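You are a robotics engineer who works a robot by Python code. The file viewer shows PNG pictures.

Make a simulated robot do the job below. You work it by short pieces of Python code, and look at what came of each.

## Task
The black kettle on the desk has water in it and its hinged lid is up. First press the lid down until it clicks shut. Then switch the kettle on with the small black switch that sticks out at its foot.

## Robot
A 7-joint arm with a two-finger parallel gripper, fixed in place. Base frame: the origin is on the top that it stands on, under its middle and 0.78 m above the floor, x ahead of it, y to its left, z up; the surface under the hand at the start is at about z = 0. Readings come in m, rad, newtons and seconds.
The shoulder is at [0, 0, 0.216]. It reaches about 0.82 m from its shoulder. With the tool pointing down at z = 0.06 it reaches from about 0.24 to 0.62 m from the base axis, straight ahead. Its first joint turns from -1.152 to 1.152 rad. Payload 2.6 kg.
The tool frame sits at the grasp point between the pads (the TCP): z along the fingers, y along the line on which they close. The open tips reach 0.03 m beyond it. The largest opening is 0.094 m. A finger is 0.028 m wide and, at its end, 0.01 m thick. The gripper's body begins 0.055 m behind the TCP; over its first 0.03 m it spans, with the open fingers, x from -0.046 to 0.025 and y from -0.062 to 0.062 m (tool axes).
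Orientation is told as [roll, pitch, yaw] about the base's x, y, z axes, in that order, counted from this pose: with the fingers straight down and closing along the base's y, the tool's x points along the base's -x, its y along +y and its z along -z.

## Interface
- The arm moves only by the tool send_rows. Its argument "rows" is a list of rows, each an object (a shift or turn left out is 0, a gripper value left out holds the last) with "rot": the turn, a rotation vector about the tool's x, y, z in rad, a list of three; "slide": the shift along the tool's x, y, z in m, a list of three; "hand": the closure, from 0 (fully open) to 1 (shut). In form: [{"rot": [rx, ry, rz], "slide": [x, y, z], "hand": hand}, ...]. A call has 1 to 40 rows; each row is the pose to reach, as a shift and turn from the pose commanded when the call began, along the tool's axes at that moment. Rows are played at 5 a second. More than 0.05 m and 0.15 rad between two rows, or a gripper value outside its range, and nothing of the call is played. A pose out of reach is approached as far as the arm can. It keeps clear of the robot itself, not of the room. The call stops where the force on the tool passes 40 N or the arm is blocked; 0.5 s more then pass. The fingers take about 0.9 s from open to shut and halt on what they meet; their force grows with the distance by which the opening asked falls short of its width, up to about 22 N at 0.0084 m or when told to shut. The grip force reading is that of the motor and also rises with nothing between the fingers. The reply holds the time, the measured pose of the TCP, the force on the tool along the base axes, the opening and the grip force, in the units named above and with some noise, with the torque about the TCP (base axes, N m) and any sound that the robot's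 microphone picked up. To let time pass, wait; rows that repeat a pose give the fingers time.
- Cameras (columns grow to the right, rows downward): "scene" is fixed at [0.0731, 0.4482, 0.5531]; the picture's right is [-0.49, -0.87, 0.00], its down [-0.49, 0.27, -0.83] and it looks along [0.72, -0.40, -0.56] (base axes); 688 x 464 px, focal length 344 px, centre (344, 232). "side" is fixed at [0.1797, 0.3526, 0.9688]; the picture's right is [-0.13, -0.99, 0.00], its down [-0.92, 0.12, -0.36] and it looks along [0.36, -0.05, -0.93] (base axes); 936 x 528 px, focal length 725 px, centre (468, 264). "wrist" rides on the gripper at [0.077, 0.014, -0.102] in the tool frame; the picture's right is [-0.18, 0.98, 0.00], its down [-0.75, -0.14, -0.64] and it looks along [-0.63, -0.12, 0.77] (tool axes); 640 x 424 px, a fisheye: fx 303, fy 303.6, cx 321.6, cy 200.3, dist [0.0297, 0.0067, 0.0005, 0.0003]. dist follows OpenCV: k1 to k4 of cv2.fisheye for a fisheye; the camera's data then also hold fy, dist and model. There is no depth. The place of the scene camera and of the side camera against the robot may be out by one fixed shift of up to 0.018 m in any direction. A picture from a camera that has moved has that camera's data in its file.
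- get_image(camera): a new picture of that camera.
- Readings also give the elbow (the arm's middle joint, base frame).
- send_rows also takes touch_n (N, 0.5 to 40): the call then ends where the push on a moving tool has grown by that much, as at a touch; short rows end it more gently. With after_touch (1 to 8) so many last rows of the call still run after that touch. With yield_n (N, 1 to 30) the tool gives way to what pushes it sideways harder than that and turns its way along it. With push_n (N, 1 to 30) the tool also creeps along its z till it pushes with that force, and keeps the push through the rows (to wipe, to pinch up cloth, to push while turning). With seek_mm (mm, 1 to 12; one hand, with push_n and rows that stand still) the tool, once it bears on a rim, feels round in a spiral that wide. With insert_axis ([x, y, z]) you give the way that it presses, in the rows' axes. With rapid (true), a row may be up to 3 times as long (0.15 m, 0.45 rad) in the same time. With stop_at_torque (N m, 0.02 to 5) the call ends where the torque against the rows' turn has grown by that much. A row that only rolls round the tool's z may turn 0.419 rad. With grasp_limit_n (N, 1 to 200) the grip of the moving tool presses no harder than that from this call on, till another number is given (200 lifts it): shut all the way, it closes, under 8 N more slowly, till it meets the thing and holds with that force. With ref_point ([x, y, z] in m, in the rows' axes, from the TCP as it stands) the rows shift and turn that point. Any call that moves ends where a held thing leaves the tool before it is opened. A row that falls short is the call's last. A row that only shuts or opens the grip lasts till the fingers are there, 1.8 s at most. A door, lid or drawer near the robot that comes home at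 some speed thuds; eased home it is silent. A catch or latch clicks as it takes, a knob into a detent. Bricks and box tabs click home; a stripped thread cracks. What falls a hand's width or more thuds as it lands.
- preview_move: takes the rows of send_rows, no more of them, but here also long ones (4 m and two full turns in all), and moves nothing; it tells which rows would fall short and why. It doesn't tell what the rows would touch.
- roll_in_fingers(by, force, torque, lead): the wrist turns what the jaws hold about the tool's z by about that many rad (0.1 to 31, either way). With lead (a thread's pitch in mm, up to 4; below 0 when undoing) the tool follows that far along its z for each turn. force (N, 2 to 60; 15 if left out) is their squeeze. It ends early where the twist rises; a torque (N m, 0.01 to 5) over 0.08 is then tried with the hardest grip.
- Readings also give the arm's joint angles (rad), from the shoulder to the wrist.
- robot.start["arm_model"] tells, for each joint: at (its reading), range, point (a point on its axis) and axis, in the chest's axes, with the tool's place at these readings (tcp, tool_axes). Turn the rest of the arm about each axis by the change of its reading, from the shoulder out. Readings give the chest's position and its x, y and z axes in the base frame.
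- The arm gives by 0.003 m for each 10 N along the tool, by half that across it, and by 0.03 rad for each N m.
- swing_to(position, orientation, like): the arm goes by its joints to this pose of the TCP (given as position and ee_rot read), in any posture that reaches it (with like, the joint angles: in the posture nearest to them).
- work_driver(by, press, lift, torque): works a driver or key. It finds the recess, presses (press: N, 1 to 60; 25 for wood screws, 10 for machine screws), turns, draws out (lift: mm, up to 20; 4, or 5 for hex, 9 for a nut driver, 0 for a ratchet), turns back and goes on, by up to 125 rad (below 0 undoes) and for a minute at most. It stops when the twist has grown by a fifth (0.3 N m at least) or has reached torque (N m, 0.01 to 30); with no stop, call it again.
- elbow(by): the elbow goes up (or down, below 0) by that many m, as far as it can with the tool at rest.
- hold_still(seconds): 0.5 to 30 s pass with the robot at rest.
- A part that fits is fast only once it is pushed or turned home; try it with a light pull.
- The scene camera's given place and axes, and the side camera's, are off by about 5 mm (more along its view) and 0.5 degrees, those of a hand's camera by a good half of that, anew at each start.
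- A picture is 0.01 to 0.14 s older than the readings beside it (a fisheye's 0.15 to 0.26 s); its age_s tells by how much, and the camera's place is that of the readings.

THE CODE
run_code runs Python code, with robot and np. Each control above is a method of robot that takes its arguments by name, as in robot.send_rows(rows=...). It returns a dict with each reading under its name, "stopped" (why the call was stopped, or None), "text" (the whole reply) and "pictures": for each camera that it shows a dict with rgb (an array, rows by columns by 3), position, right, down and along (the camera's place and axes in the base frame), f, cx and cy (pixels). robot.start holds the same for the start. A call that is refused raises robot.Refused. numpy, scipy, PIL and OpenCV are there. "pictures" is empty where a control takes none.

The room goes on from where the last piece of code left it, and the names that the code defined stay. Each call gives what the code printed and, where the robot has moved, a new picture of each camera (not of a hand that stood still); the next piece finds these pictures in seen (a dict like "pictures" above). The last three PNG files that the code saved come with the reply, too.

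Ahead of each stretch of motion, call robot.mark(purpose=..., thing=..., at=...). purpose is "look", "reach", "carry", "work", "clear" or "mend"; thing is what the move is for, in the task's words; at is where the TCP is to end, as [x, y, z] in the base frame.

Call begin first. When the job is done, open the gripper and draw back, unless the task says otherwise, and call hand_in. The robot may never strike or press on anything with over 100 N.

Request:
begin()

```text
The code runs in /workdir/runs/start0.
clock: 0.0
position: [0.3304, 0.1466, 0.4017]
ee_rot: [0.0, -0.002, 0.0]
contact_force: [0.2, -0.3, -0.2]
moment: [-0.01, 0.0, -0.02]
grip_width: 0.0937
finger_force: 0.1
joint angles: [-0.405, 0.106, 0.014, 1.292, -0.759, 2.169, -0.339]
elbow: [0.0575, 0.0241, 0.5192]
chest position: [-0.0008, 0.0007, 0.2175]
chest axes: [[1.0, -0.0002, 0.0], [0.0002, 1.0, 0.0], [0.0, 0.0, 1.0]]
at 0 s; pictures: scene, wrist, side
```

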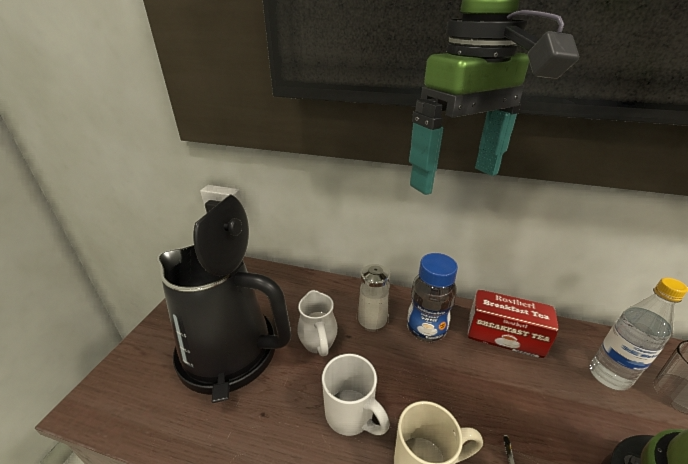

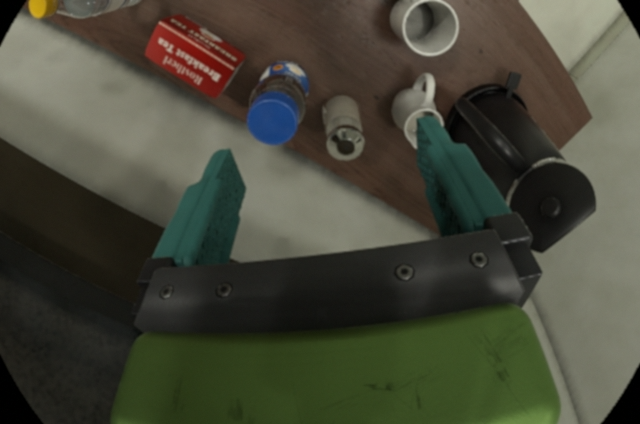

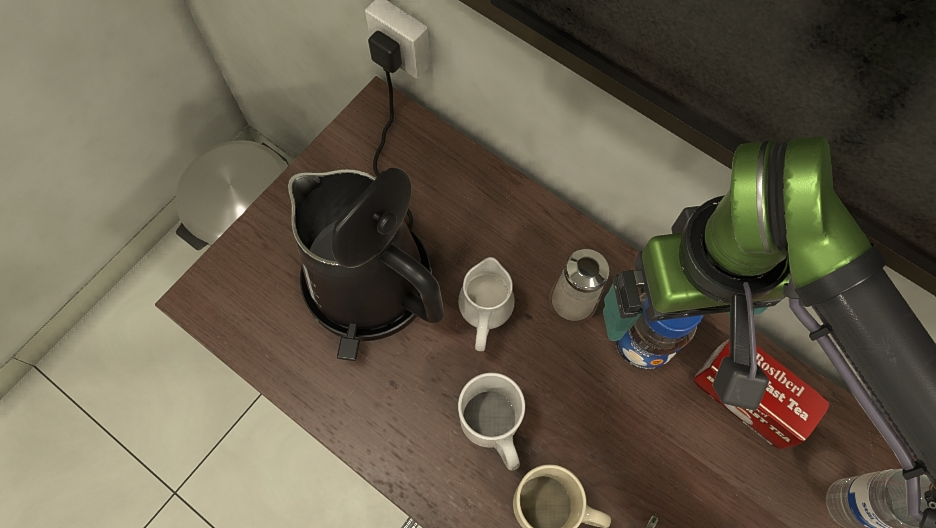

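```python
from PIL import Image
import cv2
S=robot.start
print(S.keys())
P=S['pictures']
for k,v in P.items():
    print(k,{a:b for a,b in v.items() if a!='rgb'})
print(S['arm_model'])
def crop(p,box,s,name,gamma=0.6):
    im=p['rgb'].astype(float)/255
    im=(im**gamma*255).astype(np.uint8)
    x0,y0,x1,y1=box
    c=cv2.resize(im[y0:y1,x0:x1],None,fx=s,fy=s,interpolation=cv2.INTER_CUBIC)
    Image.fromarray(c).save(name)
crop(P['scene'],(140,180,320,420),5,'a.png')
crop(P['side'],(270,150,470,380),5,'b.png')
crop(P['wrist'],(420,50,620,270),5,'c.png')
```

```text
dict_keys(['stopped', 'text', 'clock', 'position', 'ee_rot', 'contact_force', 'moment', 'grip_width', 'finger_force', 'joint angles', 'elbow', 'chest position', 'chest axes', 'pictures', 'arm_model'])
scene {'position': array([0.0731, 0.4482, 0.5531]), 'right': array([-0.4867, -0.8736,  0.    ]), 'down': array([-0.4898,  0.2729, -0.8281]), 'along': array([ 0.7234, -0.403 , -0.5606]), 'f': 343.8, 'cx': 344.0, 'cy': 232.0, 'age_s': 0.123}
wrist {'position': array([0.2531, 0.1616, 0.5022]), 'right': array([1.857e-01, 9.826e-01, 2.000e-04]), 'down': array([ 0.7529, -0.1424,  0.6425]), 'along': array([ 0.6314, -0.1192, -0.7662]), 'f': 303.0, 'cx': 321.6, 'cy': 200.3, 'fy': 303.6, 'dist': array([0.0297, 0.0067, 0.0005, 0.0003]), 'model': 'fisheye', 'age_s': 0.236}
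side {'position': array([0.1797, 0.3526, 0.9688]), 'right': array([-0.1279, -0.9918,  0.    ]), 'down': array([-0.9236,  0.1191, -0.3644]), 'along': array([ 0.3614, -0.0466, -0.9313]), 'f': 725.3, 'cx': 468.0, 'cy': 264.0, 'age_s': 0.093}
{'at': [-0.40579, 0.10664, 0.01414, 1.29085, -0.75939, 2.16927, -0.33807], 'range': [[-1.11701, 1.11701], [-1.46608, 2.05949], [-2.56563, 2.56563], [0.03491, 2.56563], [-2.86234, 2.86234], [-2.86234, 2.86234], [-3.00197, 3.00197]], 'point': [[0.0, 0.0, -0.116], [0.0, 0.0, 0.0], [0.0091, 0.0039, 0.0925], [0.0556, 0.0243, 0.3053], [0.1405, 0.0621, 0.3498], [0.3301, 0.1467, 0.3861], [0.3301, 0.1467, 0.3211]], 'axis': [[0.0, 0.0, -1.0], [-0.3947, 0.9188, 0.0], [0.0979, 0.042, 0.9943], [-0.4075, 0.9132, 0.0015], [0.8996, 0.4012, 0.1724], [0.2875, 0.8168, -0.5001], [0.0001, 0.0, -1.0]], 'slides': [False, False, False, False, False, False, False], 'tcp': [0.3301, 0.1467, 0.1861], 'tool_axes': [[-1.0, 0.0003, -0.0001], [0.0003, 1.0, 0.0], [0.0001, 0.0, -1.0]]}
at 0 s; pictures: a.png, b.png, c.png
```

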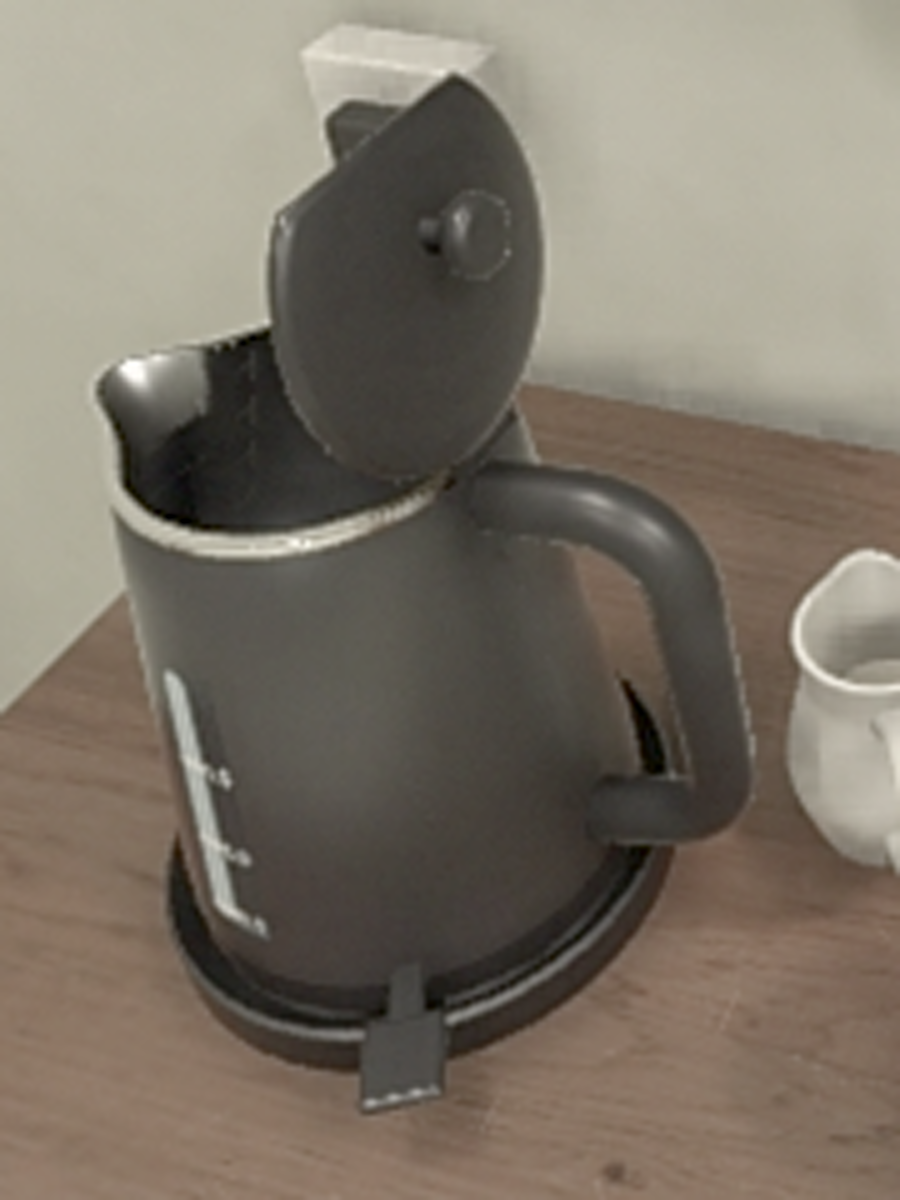

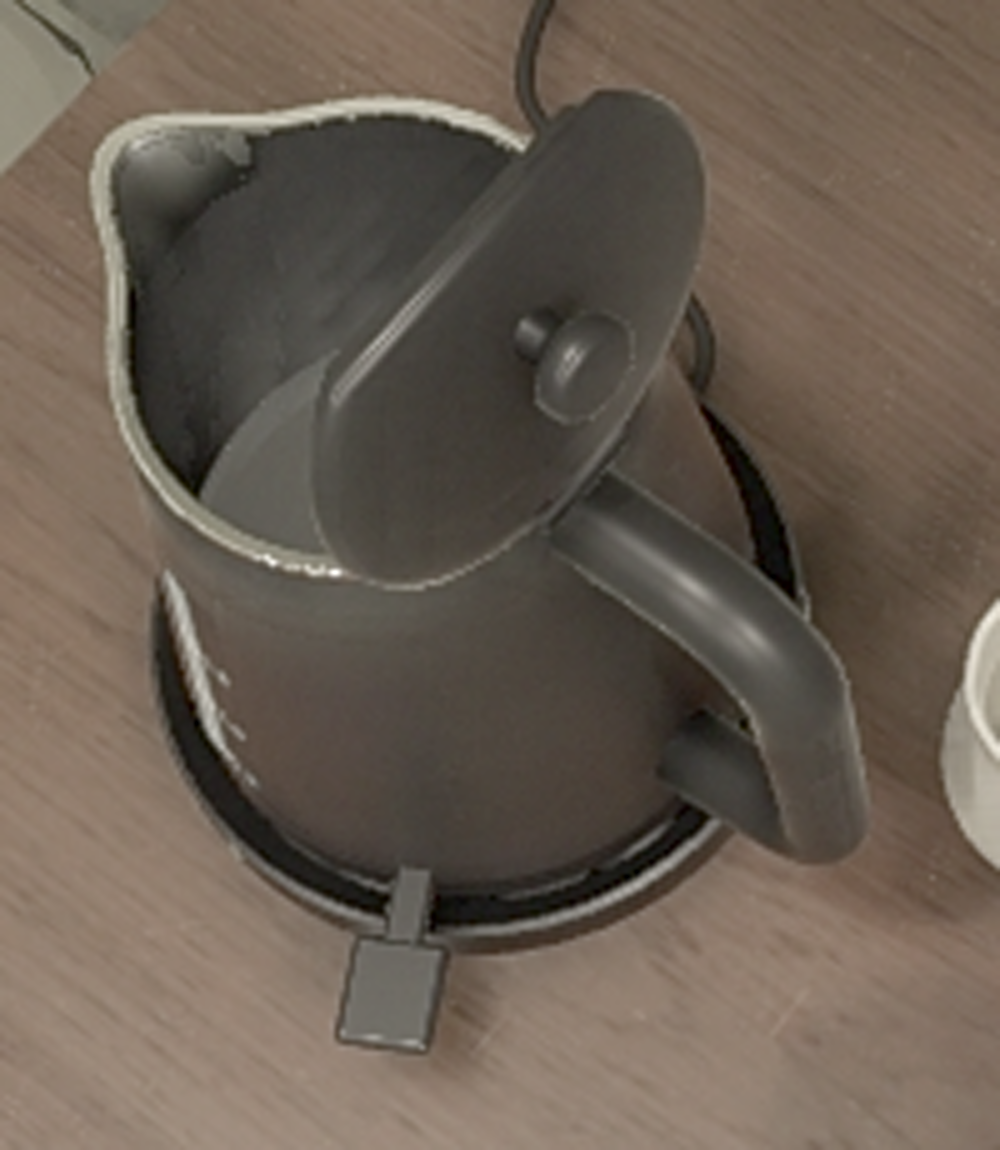

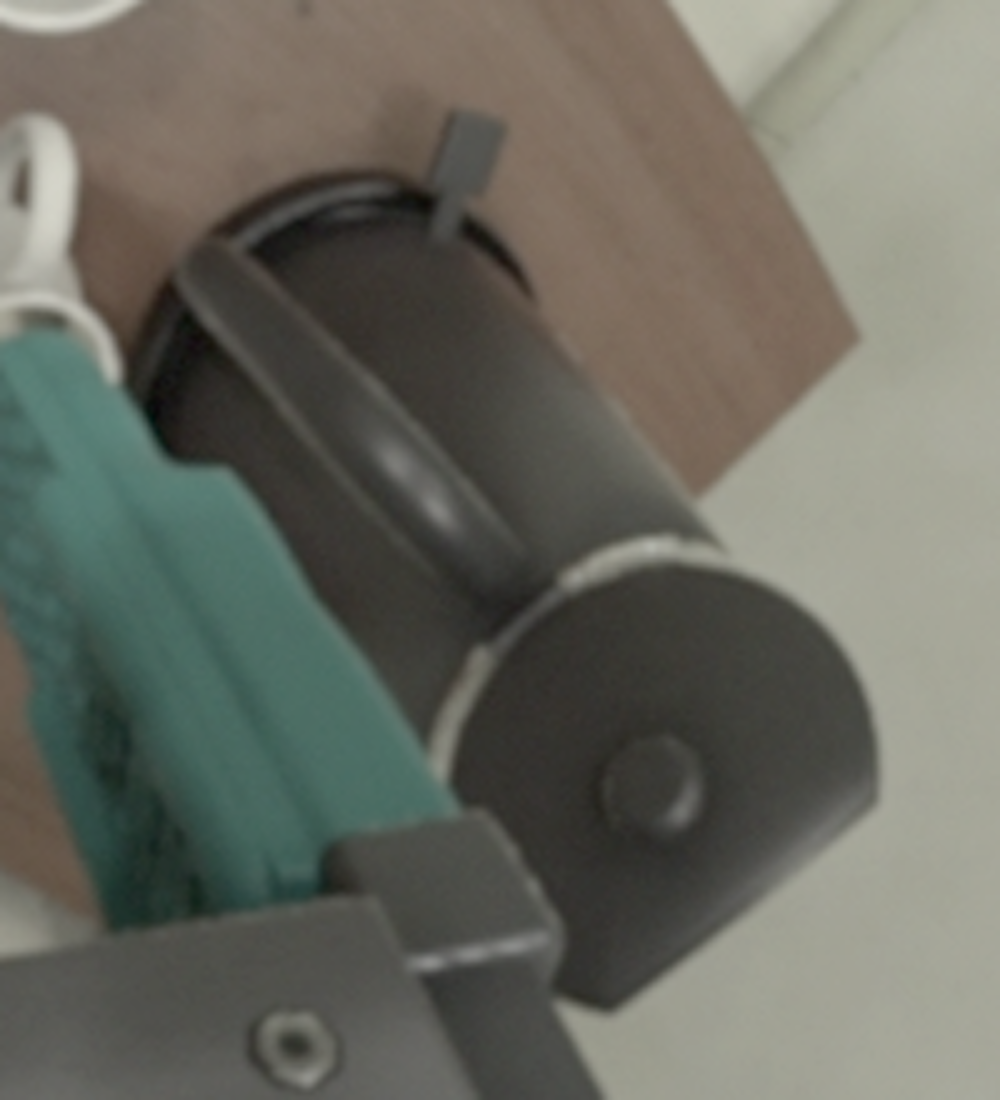

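```python
from scipy.optimize import least_squares
from scipy.spatial.transform import Rotation as Rot
np.set_printoptions(precision=4,suppress=True)
def ray(p,uv):
    x=(uv[0]-p['cx'])/p['f']; y=(uv[1]-p['cy'])/p.get('fy',p['f'])
    if p.get('model')=='fisheye':
        td=np.hypot(x,y); t=td; k=p['dist']
        for _ in range(20): t=td/(1+k[0]*t**2+k[1]*t**4+k[2]*t**6+k[3]*t**8)
        d=np.array([x/td*np.sin(t),y/td*np.sin(t),np.cos(t)])
    else: d=np.array([x,y,1.])
    d=d[0]*p['right']+d[1]*p['down']+d[2]*p['along']
    return np.array(p['position']),d/np.linalg.norm(d)
def proj(p,X):
    v=np.asarray(X)-p['position']; x,y,z=v@p['right'],v@p['down'],v@p['along']
    if p.get('model')=='fisheye':
        r=np.hypot(x,y); t=np.arctan2(r,z); k=p['dist']; td=t*(1+k[0]*t**2+k[1]*t**4+k[2]*t**6+k[3]*t**8)
        return np.array([p['cx']+p['f']*td*x/r,p['cy']+p['fy']*td*y/r]).T
    return np.array([p['cx']+p['f']*x/z,p['cy']+p['f']*y/z]).T
def tri(obs):
    A=np.zeros((3,3));b=np.zeros(3)
    for p,uv in obs:
        o,d=ray(p,uv);M=np.eye(3)-np.outer(d,d);A+=M;b+=M@o
    X=np.linalg.solve(A,b)
    return X,[np.round(proj(p,X)-uv,1) for p,uv in obs]
sc=lambda x,y:np.array([140+x/5,180+y/5]); sd=lambda x,y:np.array([270+x/5,150+y/5]); wr=lambda x,y:np.array([420+x/5,50+y/5])
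F={'lidN':(sc(282,216),sd(333,402),wr(878,797)),
'lidF':(sc(453,73),sd(597,93),wr(610,1010)),
'knob':(sc(482,235),sd(592,370),wr(652,787)),
'swL':(sc(361,1110),sd(336,1045),wr(506,122)),
'swR':(sc(443,1098),sd(428,1053),wr(453,108)),
'swLi':(sc(362,1018),sd(355,937),wr(484,198)),
'swRi':(sc(444,1010),sd(447,946),wr(430,183)),
'swroot':(sc(405,966),sd(416,870),wr(440,240)),
'desk':(np.array([36,428.]),np.array([156,305.]),wr(860,338))}
for k,(a,b,c) in F.items():
    print(k,tri([(P['scene'],a),(P['side'],b)]),tri([(P['scene'],a),(P['side'],b),(P['wrist'],c)]))
crop(P['scene'],(390,0,600,210),5,'a.png',0.8)
crop(P['side'],(590,190,800,420),5,'b.png',0.8)
```

```text
lidN (array([0.4808, 0.4379, 0.3218]), [array([-4.3,  0. ]), array([5.1, 0.6])]) (array([0.4842, 0.4378, 0.3148]), [array([-3.3,  3.4]), array([6.2, 0.3]), array([1.8, 3.5])])
lidF (array([0.5436, 0.3808, 0.3185]), [array([-3.8, -0.2]), array([5.1, 1. ])]) (array([0.546 , 0.3805, 0.3125]), [array([-3.2,  2.7]), array([5.8, 1.7]), array([1.1, 3.9])])
knob (array([0.4943, 0.3893, 0.293 ]), [array([-3.7, -0.1]), array([4.7, 0.9])]) (array([0.4959, 0.3888, 0.2876]), [array([-3. ,  2.5]), array([5.4, 1.6]), array([1.2, 3.7])])
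swL (array([0.4289, 0.4883, 0.0384]), [array([-3.4,  0.6]), array([3.7, 0.4])]) (array([0.43  , 0.4883, 0.0302]), [array([-2.3,  2.9]), array([4.7, 1.1]), array([1.3, 2.7])])
swR (array([0.4253, 0.4655, 0.0316]), [array([-3.3,  0.5]), array([3.7, 0.6])]) (array([0.4242, 0.4651, 0.0284]), [array([-2.5,  2.1]), array([4.3, 1.9]), array([0.9, 2.5])])
swLi (array([0.4558, 0.481 , 0.0444]), [array([-3. ,  0.5]), array([3.4, 0.4])]) (array([0.4581, 0.481 , 0.0335]), [array([-1.8,  3.2]), array([4.6, 0.9]), array([1.6, 3. ])])
swRi (array([0.4525, 0.4578, 0.0357]), [array([-3.2,  0.4]), array([3.7, 0.6])]) (array([0.452 , 0.4575, 0.0306]), [array([-2.3,  2.3]), array([4.5, 1.9]), array([1.1, 2.9])])
swroot (array([0.4747, 0.4649, 0.0357]), [array([-2.9,  0.4]), array([3.3, 0.5])]) (array([0.4746, 0.4647, 0.0302]), [array([-2. ,  2.3]), array([4.1, 1.7]), array([1. , 2.8])])
desk (array([ 0.556 ,  0.7468, -0.0133]), [array([-3.9,  1.5]), array([ 3.5, -0.7])]) (array([ 0.5544,  0.7468, -0.0145]), [array([-3.7,  2.8]), array([3.8, 0.6]), array([0.2, 1.7])])
at 0 s; pictures: a.png, b.png
```

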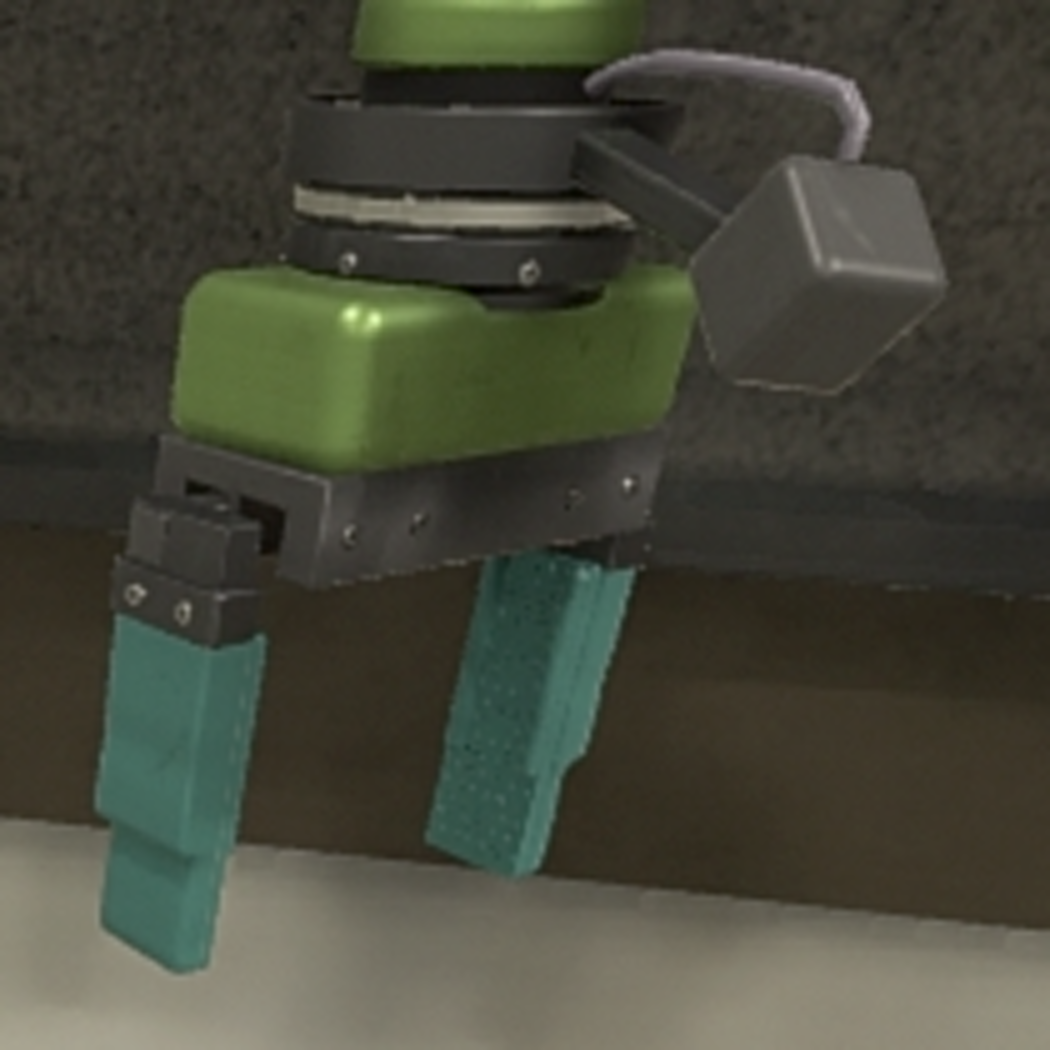

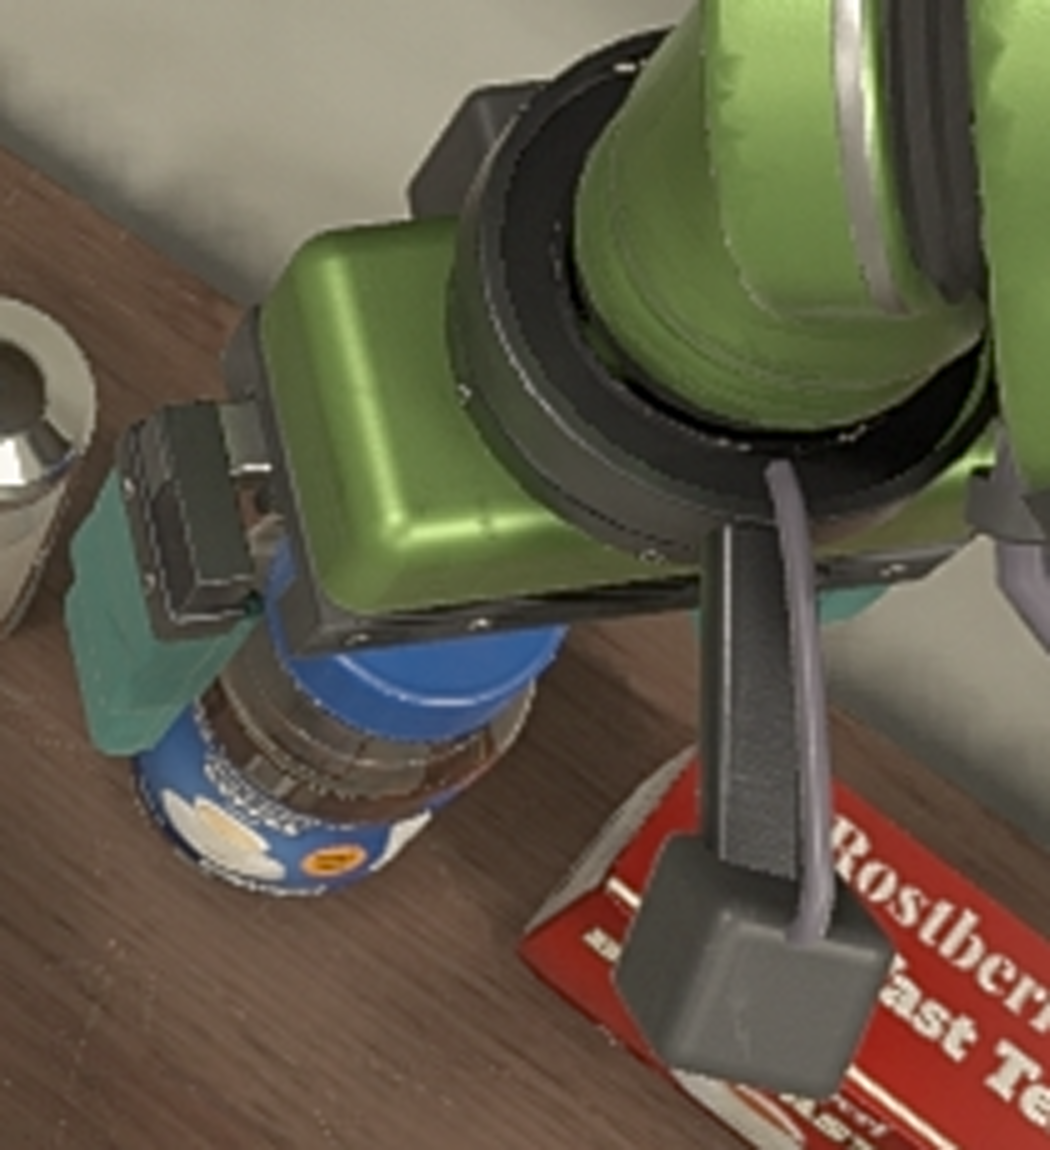

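```python
crop(P['scene'],(350,240,570,380),5,'a.png',0.8)
crop(P['side'],(540,230,850,460),4,'b.png',0.8)
crop(P['wrist'],(130,0,470,200),4,'c.png',0.8)
```

```text
at 0 s; pictures: a.png, b.png, c.png
```

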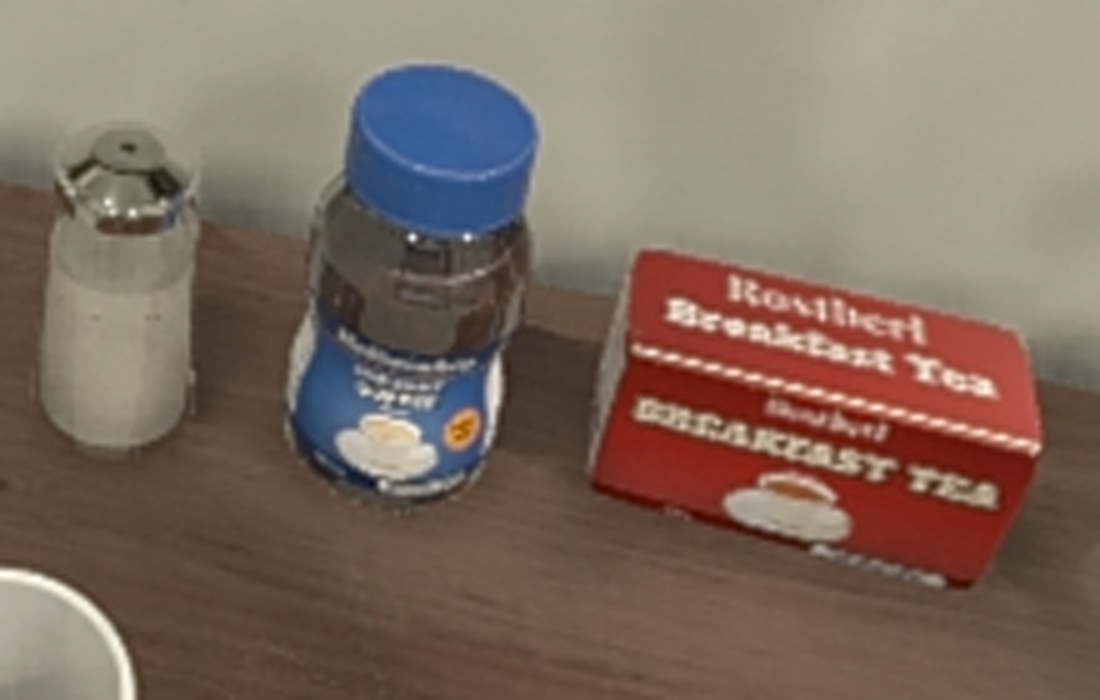

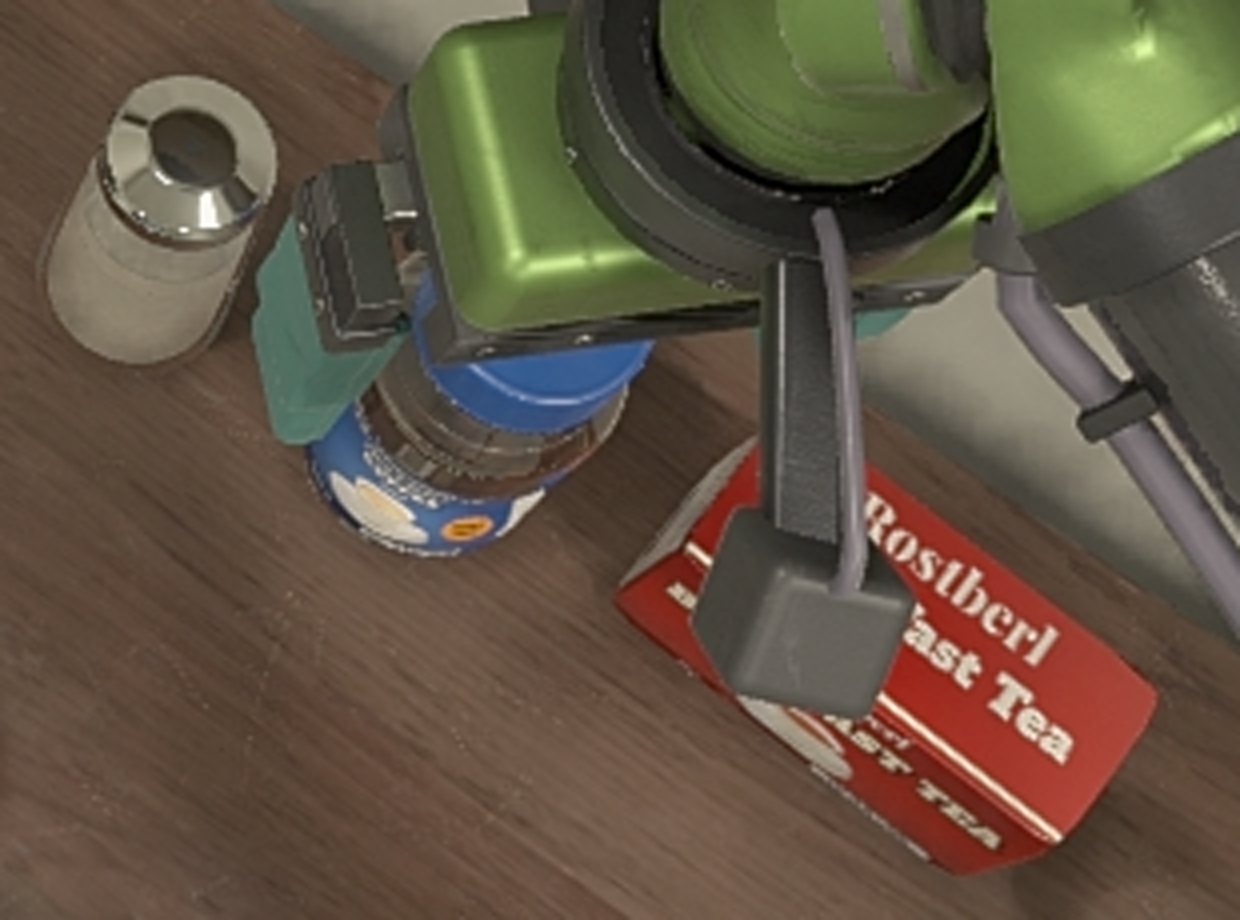

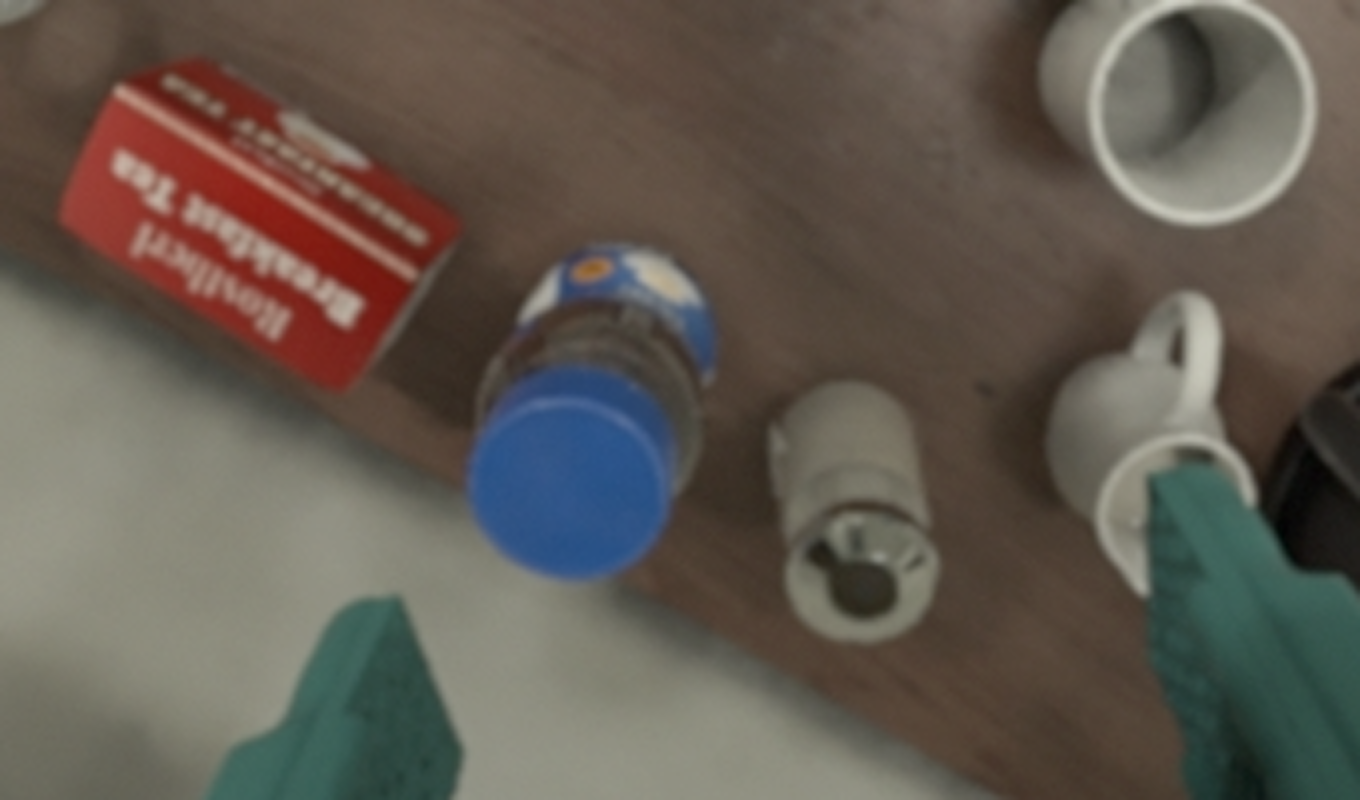

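```python
s2=lambda x,y:np.array([350+x/5,240+y/5]); d2=lambda x,y:np.array([540+x/4,230+y/4]); w2=lambda x,y:np.array([130+x/4,y/4])
s3=lambda x,y:np.array([390+x/5,y/5]); d3=lambda x,y:np.array([590+x/5,190+y/5])
F.update({'shaker':(s2(128,149),d2(193,148),w2(862,587)),
'dot':(s2(461,430),d2(464,528),w2(591,270)),
'teaBL':(s2(590,487),d2(614,600),w2(464,220)),
'teaBR':(s2(974,588),d2(960,876),w2(198,58)),
'teaSR':(s2(1040,447),d2(1060,840),w2(115,90)),
'teaSL':(s2(631,348),d2(687,546),w2(416,277)),
'teaTR':(s2(1020,330),d2(1159,692),w2(58,218)),
'mug':(np.array([349.5,378.]),np.array([491.7,406.]),w2(1203,108)),
'scr1':(s3(350,534),d3(356,639),np.array([479,259.5])),
'scr2':(s3(418,521),d3(480,623),np.array([405,272.])),
'scr4':(s3(630,485),d3(893,570),np.array([167,292.])),
'fLo':(s3(180,973),d3(97,753),w2(1215,462)),
'fLi':(s3(209,965),d3(150,750),w2(1148,475)),
'fRi':(s3(512,879),None,w2(400,595)),
'fRo':(s3(540,868),None,w2(345,603)),
})
tc=np.array([0.3303,0.1466,0.4019])
known={'fLo':tc+[-.013,.056,-.03],'fLi':tc+[-.013,.047,-.03],'fRi':tc+[-.013,-.047,-.03],'fRo':tc+[-.013,-.056,-.03]}
names=list(F); cams=['scene','side','wrist']
def adj(p,dp,dr):
    q=dict(p);R=Rot.from_rotvec(dr).as_matrix()
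    q['position']=p['position']+dp
    for a in('right','down','along'):q[a]=R@p[a]
    return q
X0=np.array([tri([(P[c],u) for c,u in zip(cams,F[n]) if u is not None])[0] for n in names])
def unpack(x):
    sh=x[:3];C={}
    for i,c in enumerate(cams):
        C[c]=adj(P[c],x[3+6*i:6+6*i]+(sh if i<2 else 0),x[6+6*i:9+6*i])
    return C,x[21:].reshape(-1,3)
def res(x):
    C,X=unpack(x);r=list(x[:3]/0.01)
    for i in range(3):
        s=1 if i<2 else .55
        r+=list(x[3+6*i:6+6*i]/(.004*s))+list(x[6+6*i:9+6*i]/(.007*s))
    for n,Xi in zip(names,X):
        for c,u in zip(cams,F[n]):
            if u is not None:r+=list((proj(C[c],Xi)-u)/0.6)
        if n in known:r+=list((Xi-known[n])/.0015)
        if n in('desk','teaBL','teaBR'):r.append(Xi[2]/.002)
    return np.array(r)
sol=least_squares(res,np.r_[np.zeros(21),X0.ravel()],loss='soft_l1')
C,X=unpack(sol.x);print(sol.x[:21].reshape(-1,3),sol.cost)
PT=dict(zip(names,X))
for n in names:print(n,PT[n],[np.round(proj(C[c],PT[n])-u,1) for c,u in zip(cams,F[n]) if u is not None])
```

```text
[[-0.0018 -0.007  -0.0073]
 [-0.0017  0.0019  0.0018]
 [-0.0005 -0.0023 -0.0006]
 [ 0.0014 -0.0035 -0.0034]
 [-0.0011  0.0079 -0.0059]
 [-0.0021 -0.002   0.002 ]
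 [-0.0008 -0.0013  0.0015]] 17.16758782958419
lidN [0.4734 0.4281 0.318 ] [array([-0.1,  0.2]), array([ 0.4, -0.6]), array([ 0.5, -0.4])]
lidF [0.5334 0.3719 0.3161] [array([-0.4,  0. ]), array([0.1, 0.4]), array([-0.2,  0.4])]
knob [0.4848 0.3802 0.2916] [array([-0.2, -0.4]), array([-0.1,  0.2]), array([-0.3, -0.1])]
swL [0.4196 0.4776 0.0408] [array([0.1, 0.3]), array([ 0.2, -0.3]), array([ 0.3, -0.1])]
swR [0.4145 0.4551 0.0379] [array([-0.2, -0.4]), array([-0.2,  0.2]), array([-0.4, -0.2])]
swLi [0.4467 0.4703 0.0444] [array([0.6, 0.7]), array([ 0.1, -0.4]), array([0.8, 0.1])]
swRi [0.4415 0.4475 0.0405] [array([-0., -0.]), array([-0.1,  0.2]), array([-0.1,  0.2])]
swroot [0.4633 0.4543 0.0405] [array([ 0.4, -0.1]), array([-0.4,  0. ]), array([-0.1,  0. ])]
desk [ 0.5393  0.7271 -0.0001] [array([-0.1, -0.3]), array([-0.1,  0.1]), array([-0.2, -0.4])]
shaker [0.4686 0.1533 0.1322] [array([0.2, 0.4]), array([0.1, 0.1]), array([0.2, 0.5])]
dot [0.3603 0.0712 0.0421] [array([-0.1,  0.1]), array([ 0.3, -0. ]), array([ 0.3, -0. ])]
teaBL [0.3377 0.0156 0.0003] [array([0.3, 0.1]), array([-0.3,  0.2]), array([-0.1,  0.9])]
teaBR [ 0.2357 -0.0738  0.    ] [array([-0. ,  0.1]), array([ 0. , -0.2]), array([-0.1, -0.2])]
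teaSR [ 0.2376 -0.0735  0.0759] [array([0.1, 0. ]), array([ 0.1, -0.3]), array([ 0.1, -0.3])]
teaSL [0.3392 0.0145 0.076 ] [array([0.2, 0. ]), array([-0.1, -0.2]), array([ 0. , -0.2])]
teaTR [ 0.275  -0.1149  0.0782] [array([-0.6, -0.1]), array([0.1, 0.5]), array([-0.1,  0.3])]
mug [0.3238 0.2925 0.0933] [array([ 0. , -0.1]), array([-0.2,  0.3]), array([-0.1,  0.2])]
scr1 [0.3075 0.1857 0.4647] [array([ 0.2, -0.1]), array([-0.2, -0.1]), array([-0., -0.])]
scr2 [0.3074 0.1679 0.4648] [array([0.3, 0.1]), array([-0.5,  0.1]), array([-0.1,  0.1])]
scr4 [0.3074 0.1071 0.4647] [array([0.5, 0.2]), array([ 0. , -0.1]), array([0.1, 0. ])]
fLo [0.3176 0.2029 0.3716] [array([-0.3,  0.2]), array([0.6, 0.5]), array([0.1, 0.2])]
fLi [0.3179 0.1942 0.3718] [array([-0.1, -0.2]), array([ 0.2, -0.6]), array([ 0. , -0.5])]
fRi [0.3177 0.0988 0.3713] [array([-0.1, -0.5]), array([ 0. , -0.2])]
fRo [0.3168 0.0913 0.3722] [array([-0.6,  0.1]), array([-0.2, -0. ])]
at 0 s; pictures: none, as the robot has not moved
```

```python
rim={'scene':[sc(*u) for u in[(117,495),(150,525),(200,543),(260,548),(320,538),(380,517),(440,487)]],
'side':[sd(*u) for u in[(120,350),(128,430),(160,485),(210,528),(270,558),(330,570),(330,108),(400,105),(460,117),(520,145)]],
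'wrist':[wr(*u) for u in[(570,578),(620,553),(670,545),(720,550),(480,655),(445,730)]]}
lid={'scene':[sc(*u) for u in[(275,290),(287,380),(320,445),(370,475),(420,478),(470,455),(510,405),(535,335),(545,250),(533,170),(500,110)]],
'side':[sd(*u) for u in[(318,480),(335,555),(400,588),(470,572),(540,525),(620,440),(680,325),(703,230),(700,150),(660,97)]],
'wrist':[wr(*u) for u in[(450,780),(470,690),(520,625),(590,580),(660,563),(740,575),(810,620),(860,690),(878,760)]]}
tt=np.linspace(0,2*np.pi,2000)
def circ(c,r,az,el):
    a=np.array([np.cos(az),np.sin(az),0]);h=np.array([-a[1],a[0],0]);e=a*np.cos(el)+np.array([0,0,np.sin(el)])
    return c+r*(np.outer(np.cos(tt),e)+np.outer(np.sin(tt),h))
def cres(Xs,obs):
    r=[]
    for c,us in obs.items():
        q=proj(C[c],Xs)
        for u in us:
            i=np.argmin(np.linalg.norm(q[:-1]-u,axis=1));t=q[i+1]-q[i];t/=np.linalg.norm(t);d=u-q[i];r.append(t[0]*d[1]-t[1]*d[0])
    return np.array(r)
a=least_squares(lambda x:cres(circ(x[:3],x[3],0,0),rim),[.53,.44,.21,.06],diff_step=1e-4);print(a.x,a.fun)
b=least_squares(lambda x:cres(circ(x[:3],x[3],x[4],x[5]),lid),[.5,.39,.27,.06,.8,1.3],diff_step=1e-4);print(b.x,b.fun)
print('spout',tri([(C['scene'],sc(98,383)),(C['side'],sd(108,135))]))
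print('knob root',tri([(C['scene'],sc(428,235)),(C['side'],sd(532,333))]))
print('hinge ends',tri([(C['scene'],sc(447,482)),(C['side'],sd(545,530)),(C['wrist'],wr(560,585))]),tri([(C['scene'],sc(512,408)),(C['side'],sd(625,440)),(C['wrist'],wr(488,645))]))
print('handle top',tri([(C['scene'],sc(665,545)),(C['side'],sd(800,685))]))
def onz(p,uv,z):
    o,d=ray(p,uv);return o+d*(z-o[2])/d[2]
print('desk far corner',onz(C['side'],(376,77),0),onz(C['side'],(636,248),0),onz(C['side'],(410,518),0))
print('tv panel corner',ray(C['scene'],(181,141)))
print('socket',tri([(C['scene'],sc(303,52)),(C['side'],np.array([366,10.]))]))
print('jug',tri([(C['scene'],np.array([316,304.])),(C['side'],np.array([488,286.]))]))
```

```text
[0.5372 0.4327 0.211  0.058 ] [-0.3264 -0.4335 -0.1071  0.3286  0.0829 -0.2178  0.2712 -0.7123  0.4705
  0.3525 -0.2455 -0.3347 -0.5786  0.9561  0.3907 -0.1839 -0.7348 -0.0306
  0.2901  0.0888  1.1945  0.5217 -0.5147]
[0.5001 0.3952 0.2751 0.0582 0.7756 1.4042] [-0.616   0.5728  1.5344  0.5708  0.1245  0.2182 -0.0263 -0.4017  0.0619
  0.5958  0.267  -0.6191 -0.1318 -0.0173  0.4403  0.4572  0.8232  0.0271
 -0.5656 -0.09    0.6332 -1.7245  0.1274  0.1611 -0.0816 -0.2602 -0.7419
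 -1.0726 -0.2758  0.5391]
spout (array([0.6003, 0.4908, 0.2029]), [array([-0.5,  0. ]), array([0.6, 0.1])])
knob root (array([0.4965, 0.392 , 0.288 ]), [array([ 0.3, -0. ]), array([-0.4, -0. ])])
hinge ends (array([0.4858, 0.4014, 0.2116]), [array([ 1.8, -0.7]), array([-2.6, -0.7]), array([-0.2, -1. ])]) (array([0.501 , 0.3789, 0.2175]), [array([0.5, 0.5]), array([-0.2,  0.1]), array([0.3, 0.8])])
handle top (array([0.449 , 0.3496, 0.1914]), [array([ 1.9, -0. ]), array([-2.4, -0.6])])
desk far corner [0.8725 0.3921 0.    ] [0.5345 0.0501 0.    ] [0.2157 0.4081 0.    ]
tv panel corner (array([0.0696, 0.4432, 0.5476]), array([ 0.9531, -0.0543, -0.2978]))
socket (array([0.8415, 0.3862, 0.1891]), [array([ 0.1, -0. ]), array([-0.2,  0. ])])
jug (array([0.4705, 0.276 , 0.1038]), [array([ 0.1, -0. ]), array([-0.2, -0.1])])
at 0 s; pictures: none, as the robot has not moved
```

```python
R0=np.diag([-1.,1,-1])
def Rof(rpy):return Rot.from_euler('xyz',rpy).as_matrix()@R0
az=0.78; av=np.array([np.cos(az),np.sin(az),0]); hv=np.array([-av[1],av[0],0]); zv=np.array([0,0,1.])
H=np.array([0.4932,0.3892,0.215])
def lidpose(th,phi,gap=0,e0=0.082):
    th=np.radians(th);phi=np.radians(phi)
    e=av*np.cos(th)+zv*np.sin(th);n=-av*np.sin(th)+zv*np.cos(th)
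    tip=H+e0*e+(0.007+0.013*abs(np.sin(th-phi))+gap)*n
    R=Rof([0,-phi,az]);return tip-0.03*R[:,2],R
def rows_of(cur,poses,hands=None):
    p0,Ra=cur;out=[]
    for i,(p,R) in enumerate(poses):
        r={'slide':(Ra.T@(p-p0)).tolist(),'rot':Rot.from_matrix(Ra.T@R).as_rotvec().tolist()}
        if hands is not None:r['hand']=float(hands[i])
        out.append(r)
    return out
def sm(n):
    t=np.arange(1,n+1)/n;return t*t*(3-2*t)
def slerp(Ra,Rb,t):return Ra@Rot.from_rotvec(t*Rot.from_matrix(Ra.T@Rb).as_rotvec()).as_matrix()
def line(A,B,ts):return [(A[0]+t*(B[0]-A[0]),slerp(A[1],B[1],t)) for t in ts]
cur=(np.array([0.3303,0.1466,0.4019]),Rof([0,0,0]))
pre=lidpose(80,50,0.03)
app=line(cur,pre,sm(13))
arc=[lidpose(t,42+8*t/80) for t in np.linspace(80,-4,15)]
print(pre[0],arc[-1][0])
print(robot.preview_move(rows=rows_of(cur,app+arc))['text'])
sw=np.mean([PT[k] for k in('swL','swR','swLi','swRi')],0);print(sw)
Rs=Rof([0,-np.radians(22),0.1])
print(robot.preview_move(rows=rows_of(cur,app+arc+[(arc[-1][0]+[-.03,0,.05],arc[-1][1]),(np.array([.40,.46,.26]),Rs),(sw-0.03*Rs[:,2]-[0,0,.015],Rs)]))['text'])
```

```text
[0.4565 0.3529 0.3226] [0.538  0.4335 0.248 ]
every row is in reach
[0.4306 0.4626 0.0409]
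every row is in reach
at 0 s; pictures: scene, wrist, side
```

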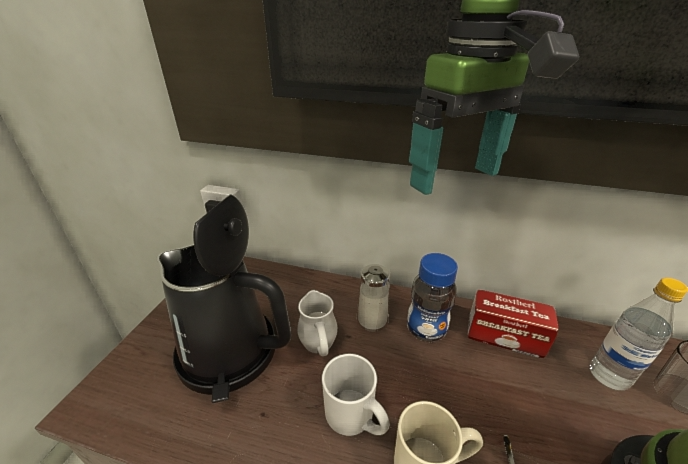

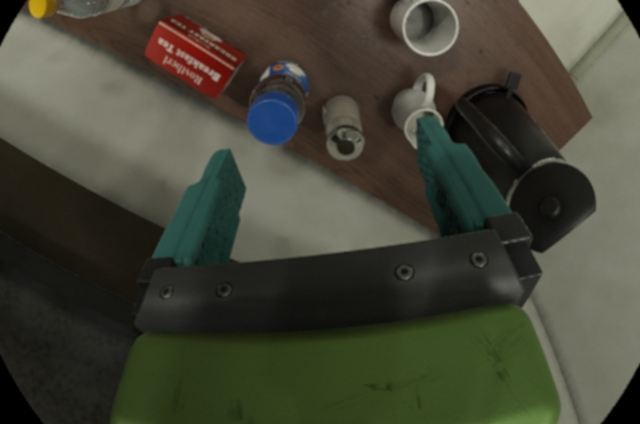

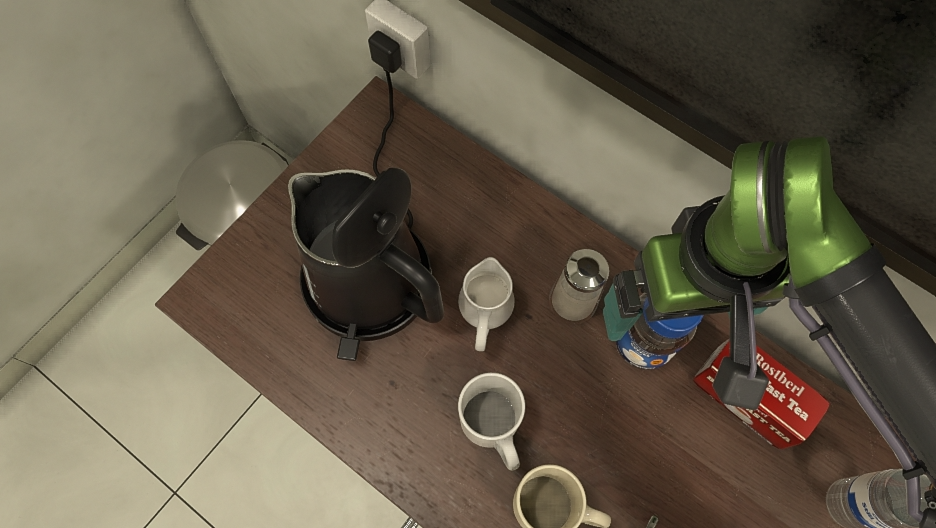

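```python
robot.mark(purpose='reach',thing='kettle lid',at=pre[0].tolist())
r=robot.send_rows(rows=rows_of(cur,app,[0.57]*len(app)))
print(r['text']);cur=pre
```

```text
clock: 3.0
position: [0.4571, 0.3539, 0.3241]
ee_rot: [0.002, -0.87, 0.779]
contact_force: [0.4, -0.4, 0.5]
moment: [-0.01, -0.02, 0.01]
grip_width: 0.0404
finger_force: 0.1
joint angles: [-0.408, 0.309, 0.262, 1.524, -0.04, 0.531, -0.358]
elbow: [0.105, 0.0565, 0.5016]
joints allow a turn about the tool's z of: [3.84, -3.316]
chest position: [-0.0008, 0.0007, 0.2175]
chest axes: [[1.0, 0.0, 0.0], [0.0, 1.0, 0.0], [0.0, 0.0, 1.0]]
at 3 s; pictures: scene, wrist, side
```

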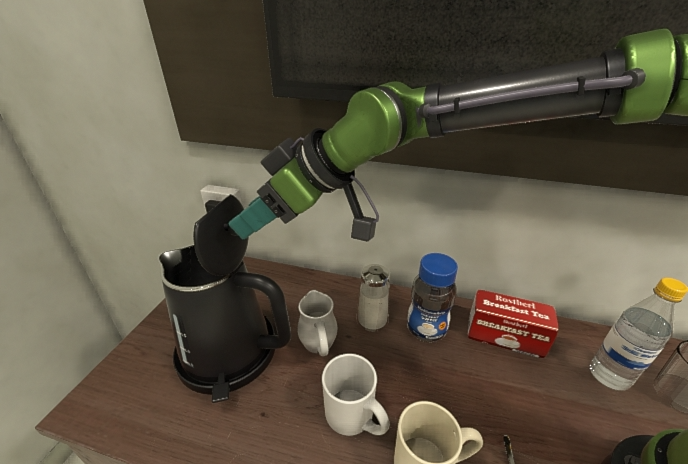

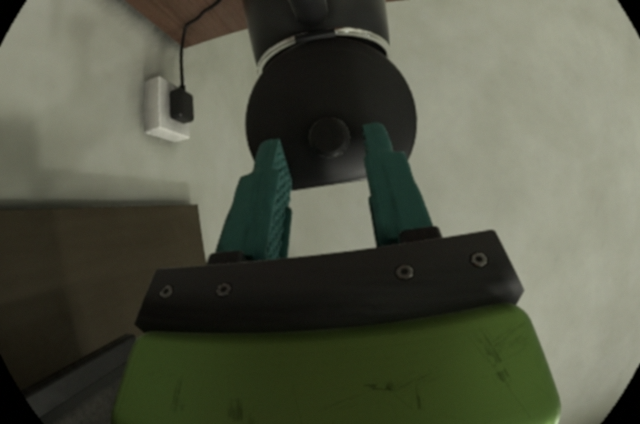

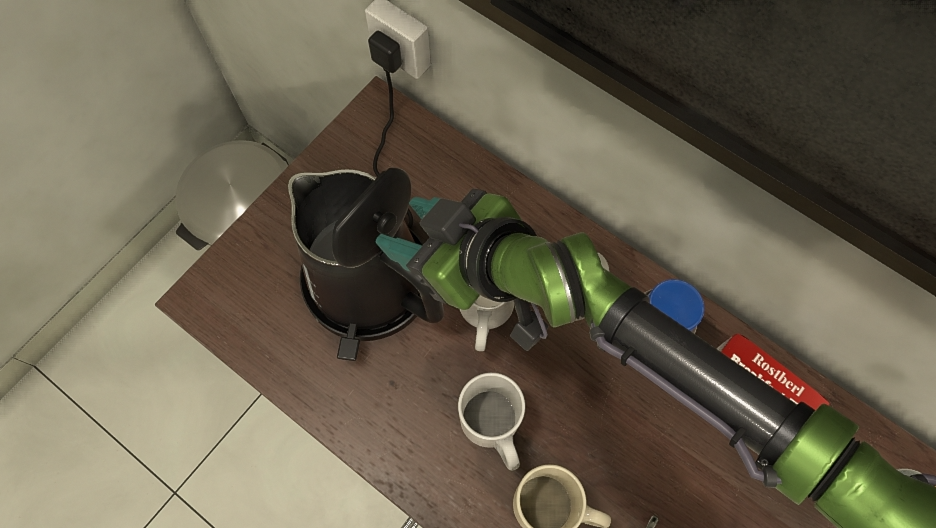

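```python
def overlay(p,pts,box,s,name,gamma=0.6):
    im=((p['rgb']/255.)**gamma*255).astype(np.uint8);x0,y0,x1,y1=box
    c=cv2.resize(im[y0:y1,x0:x1],None,fx=s,fy=s,interpolation=cv2.INTER_CUBIC)
    for X in pts:
        u=(proj(p,X)-[x0,y0])*s;cv2.circle(c,(int(u[0]),int(u[1])),3,(255,0,0),-1)
    Image.fromarray(c).save(name)
pts=[H,PT['lidN'],PT['lidF'],PT['knob']]+list(circ(a.x[:3],a.x[3],0,0)[::60])
overlay(seen['wrist'],pts,(220,0,440,220),5,'a.png')
```

```text
at 3 s; pictures: a.png
```

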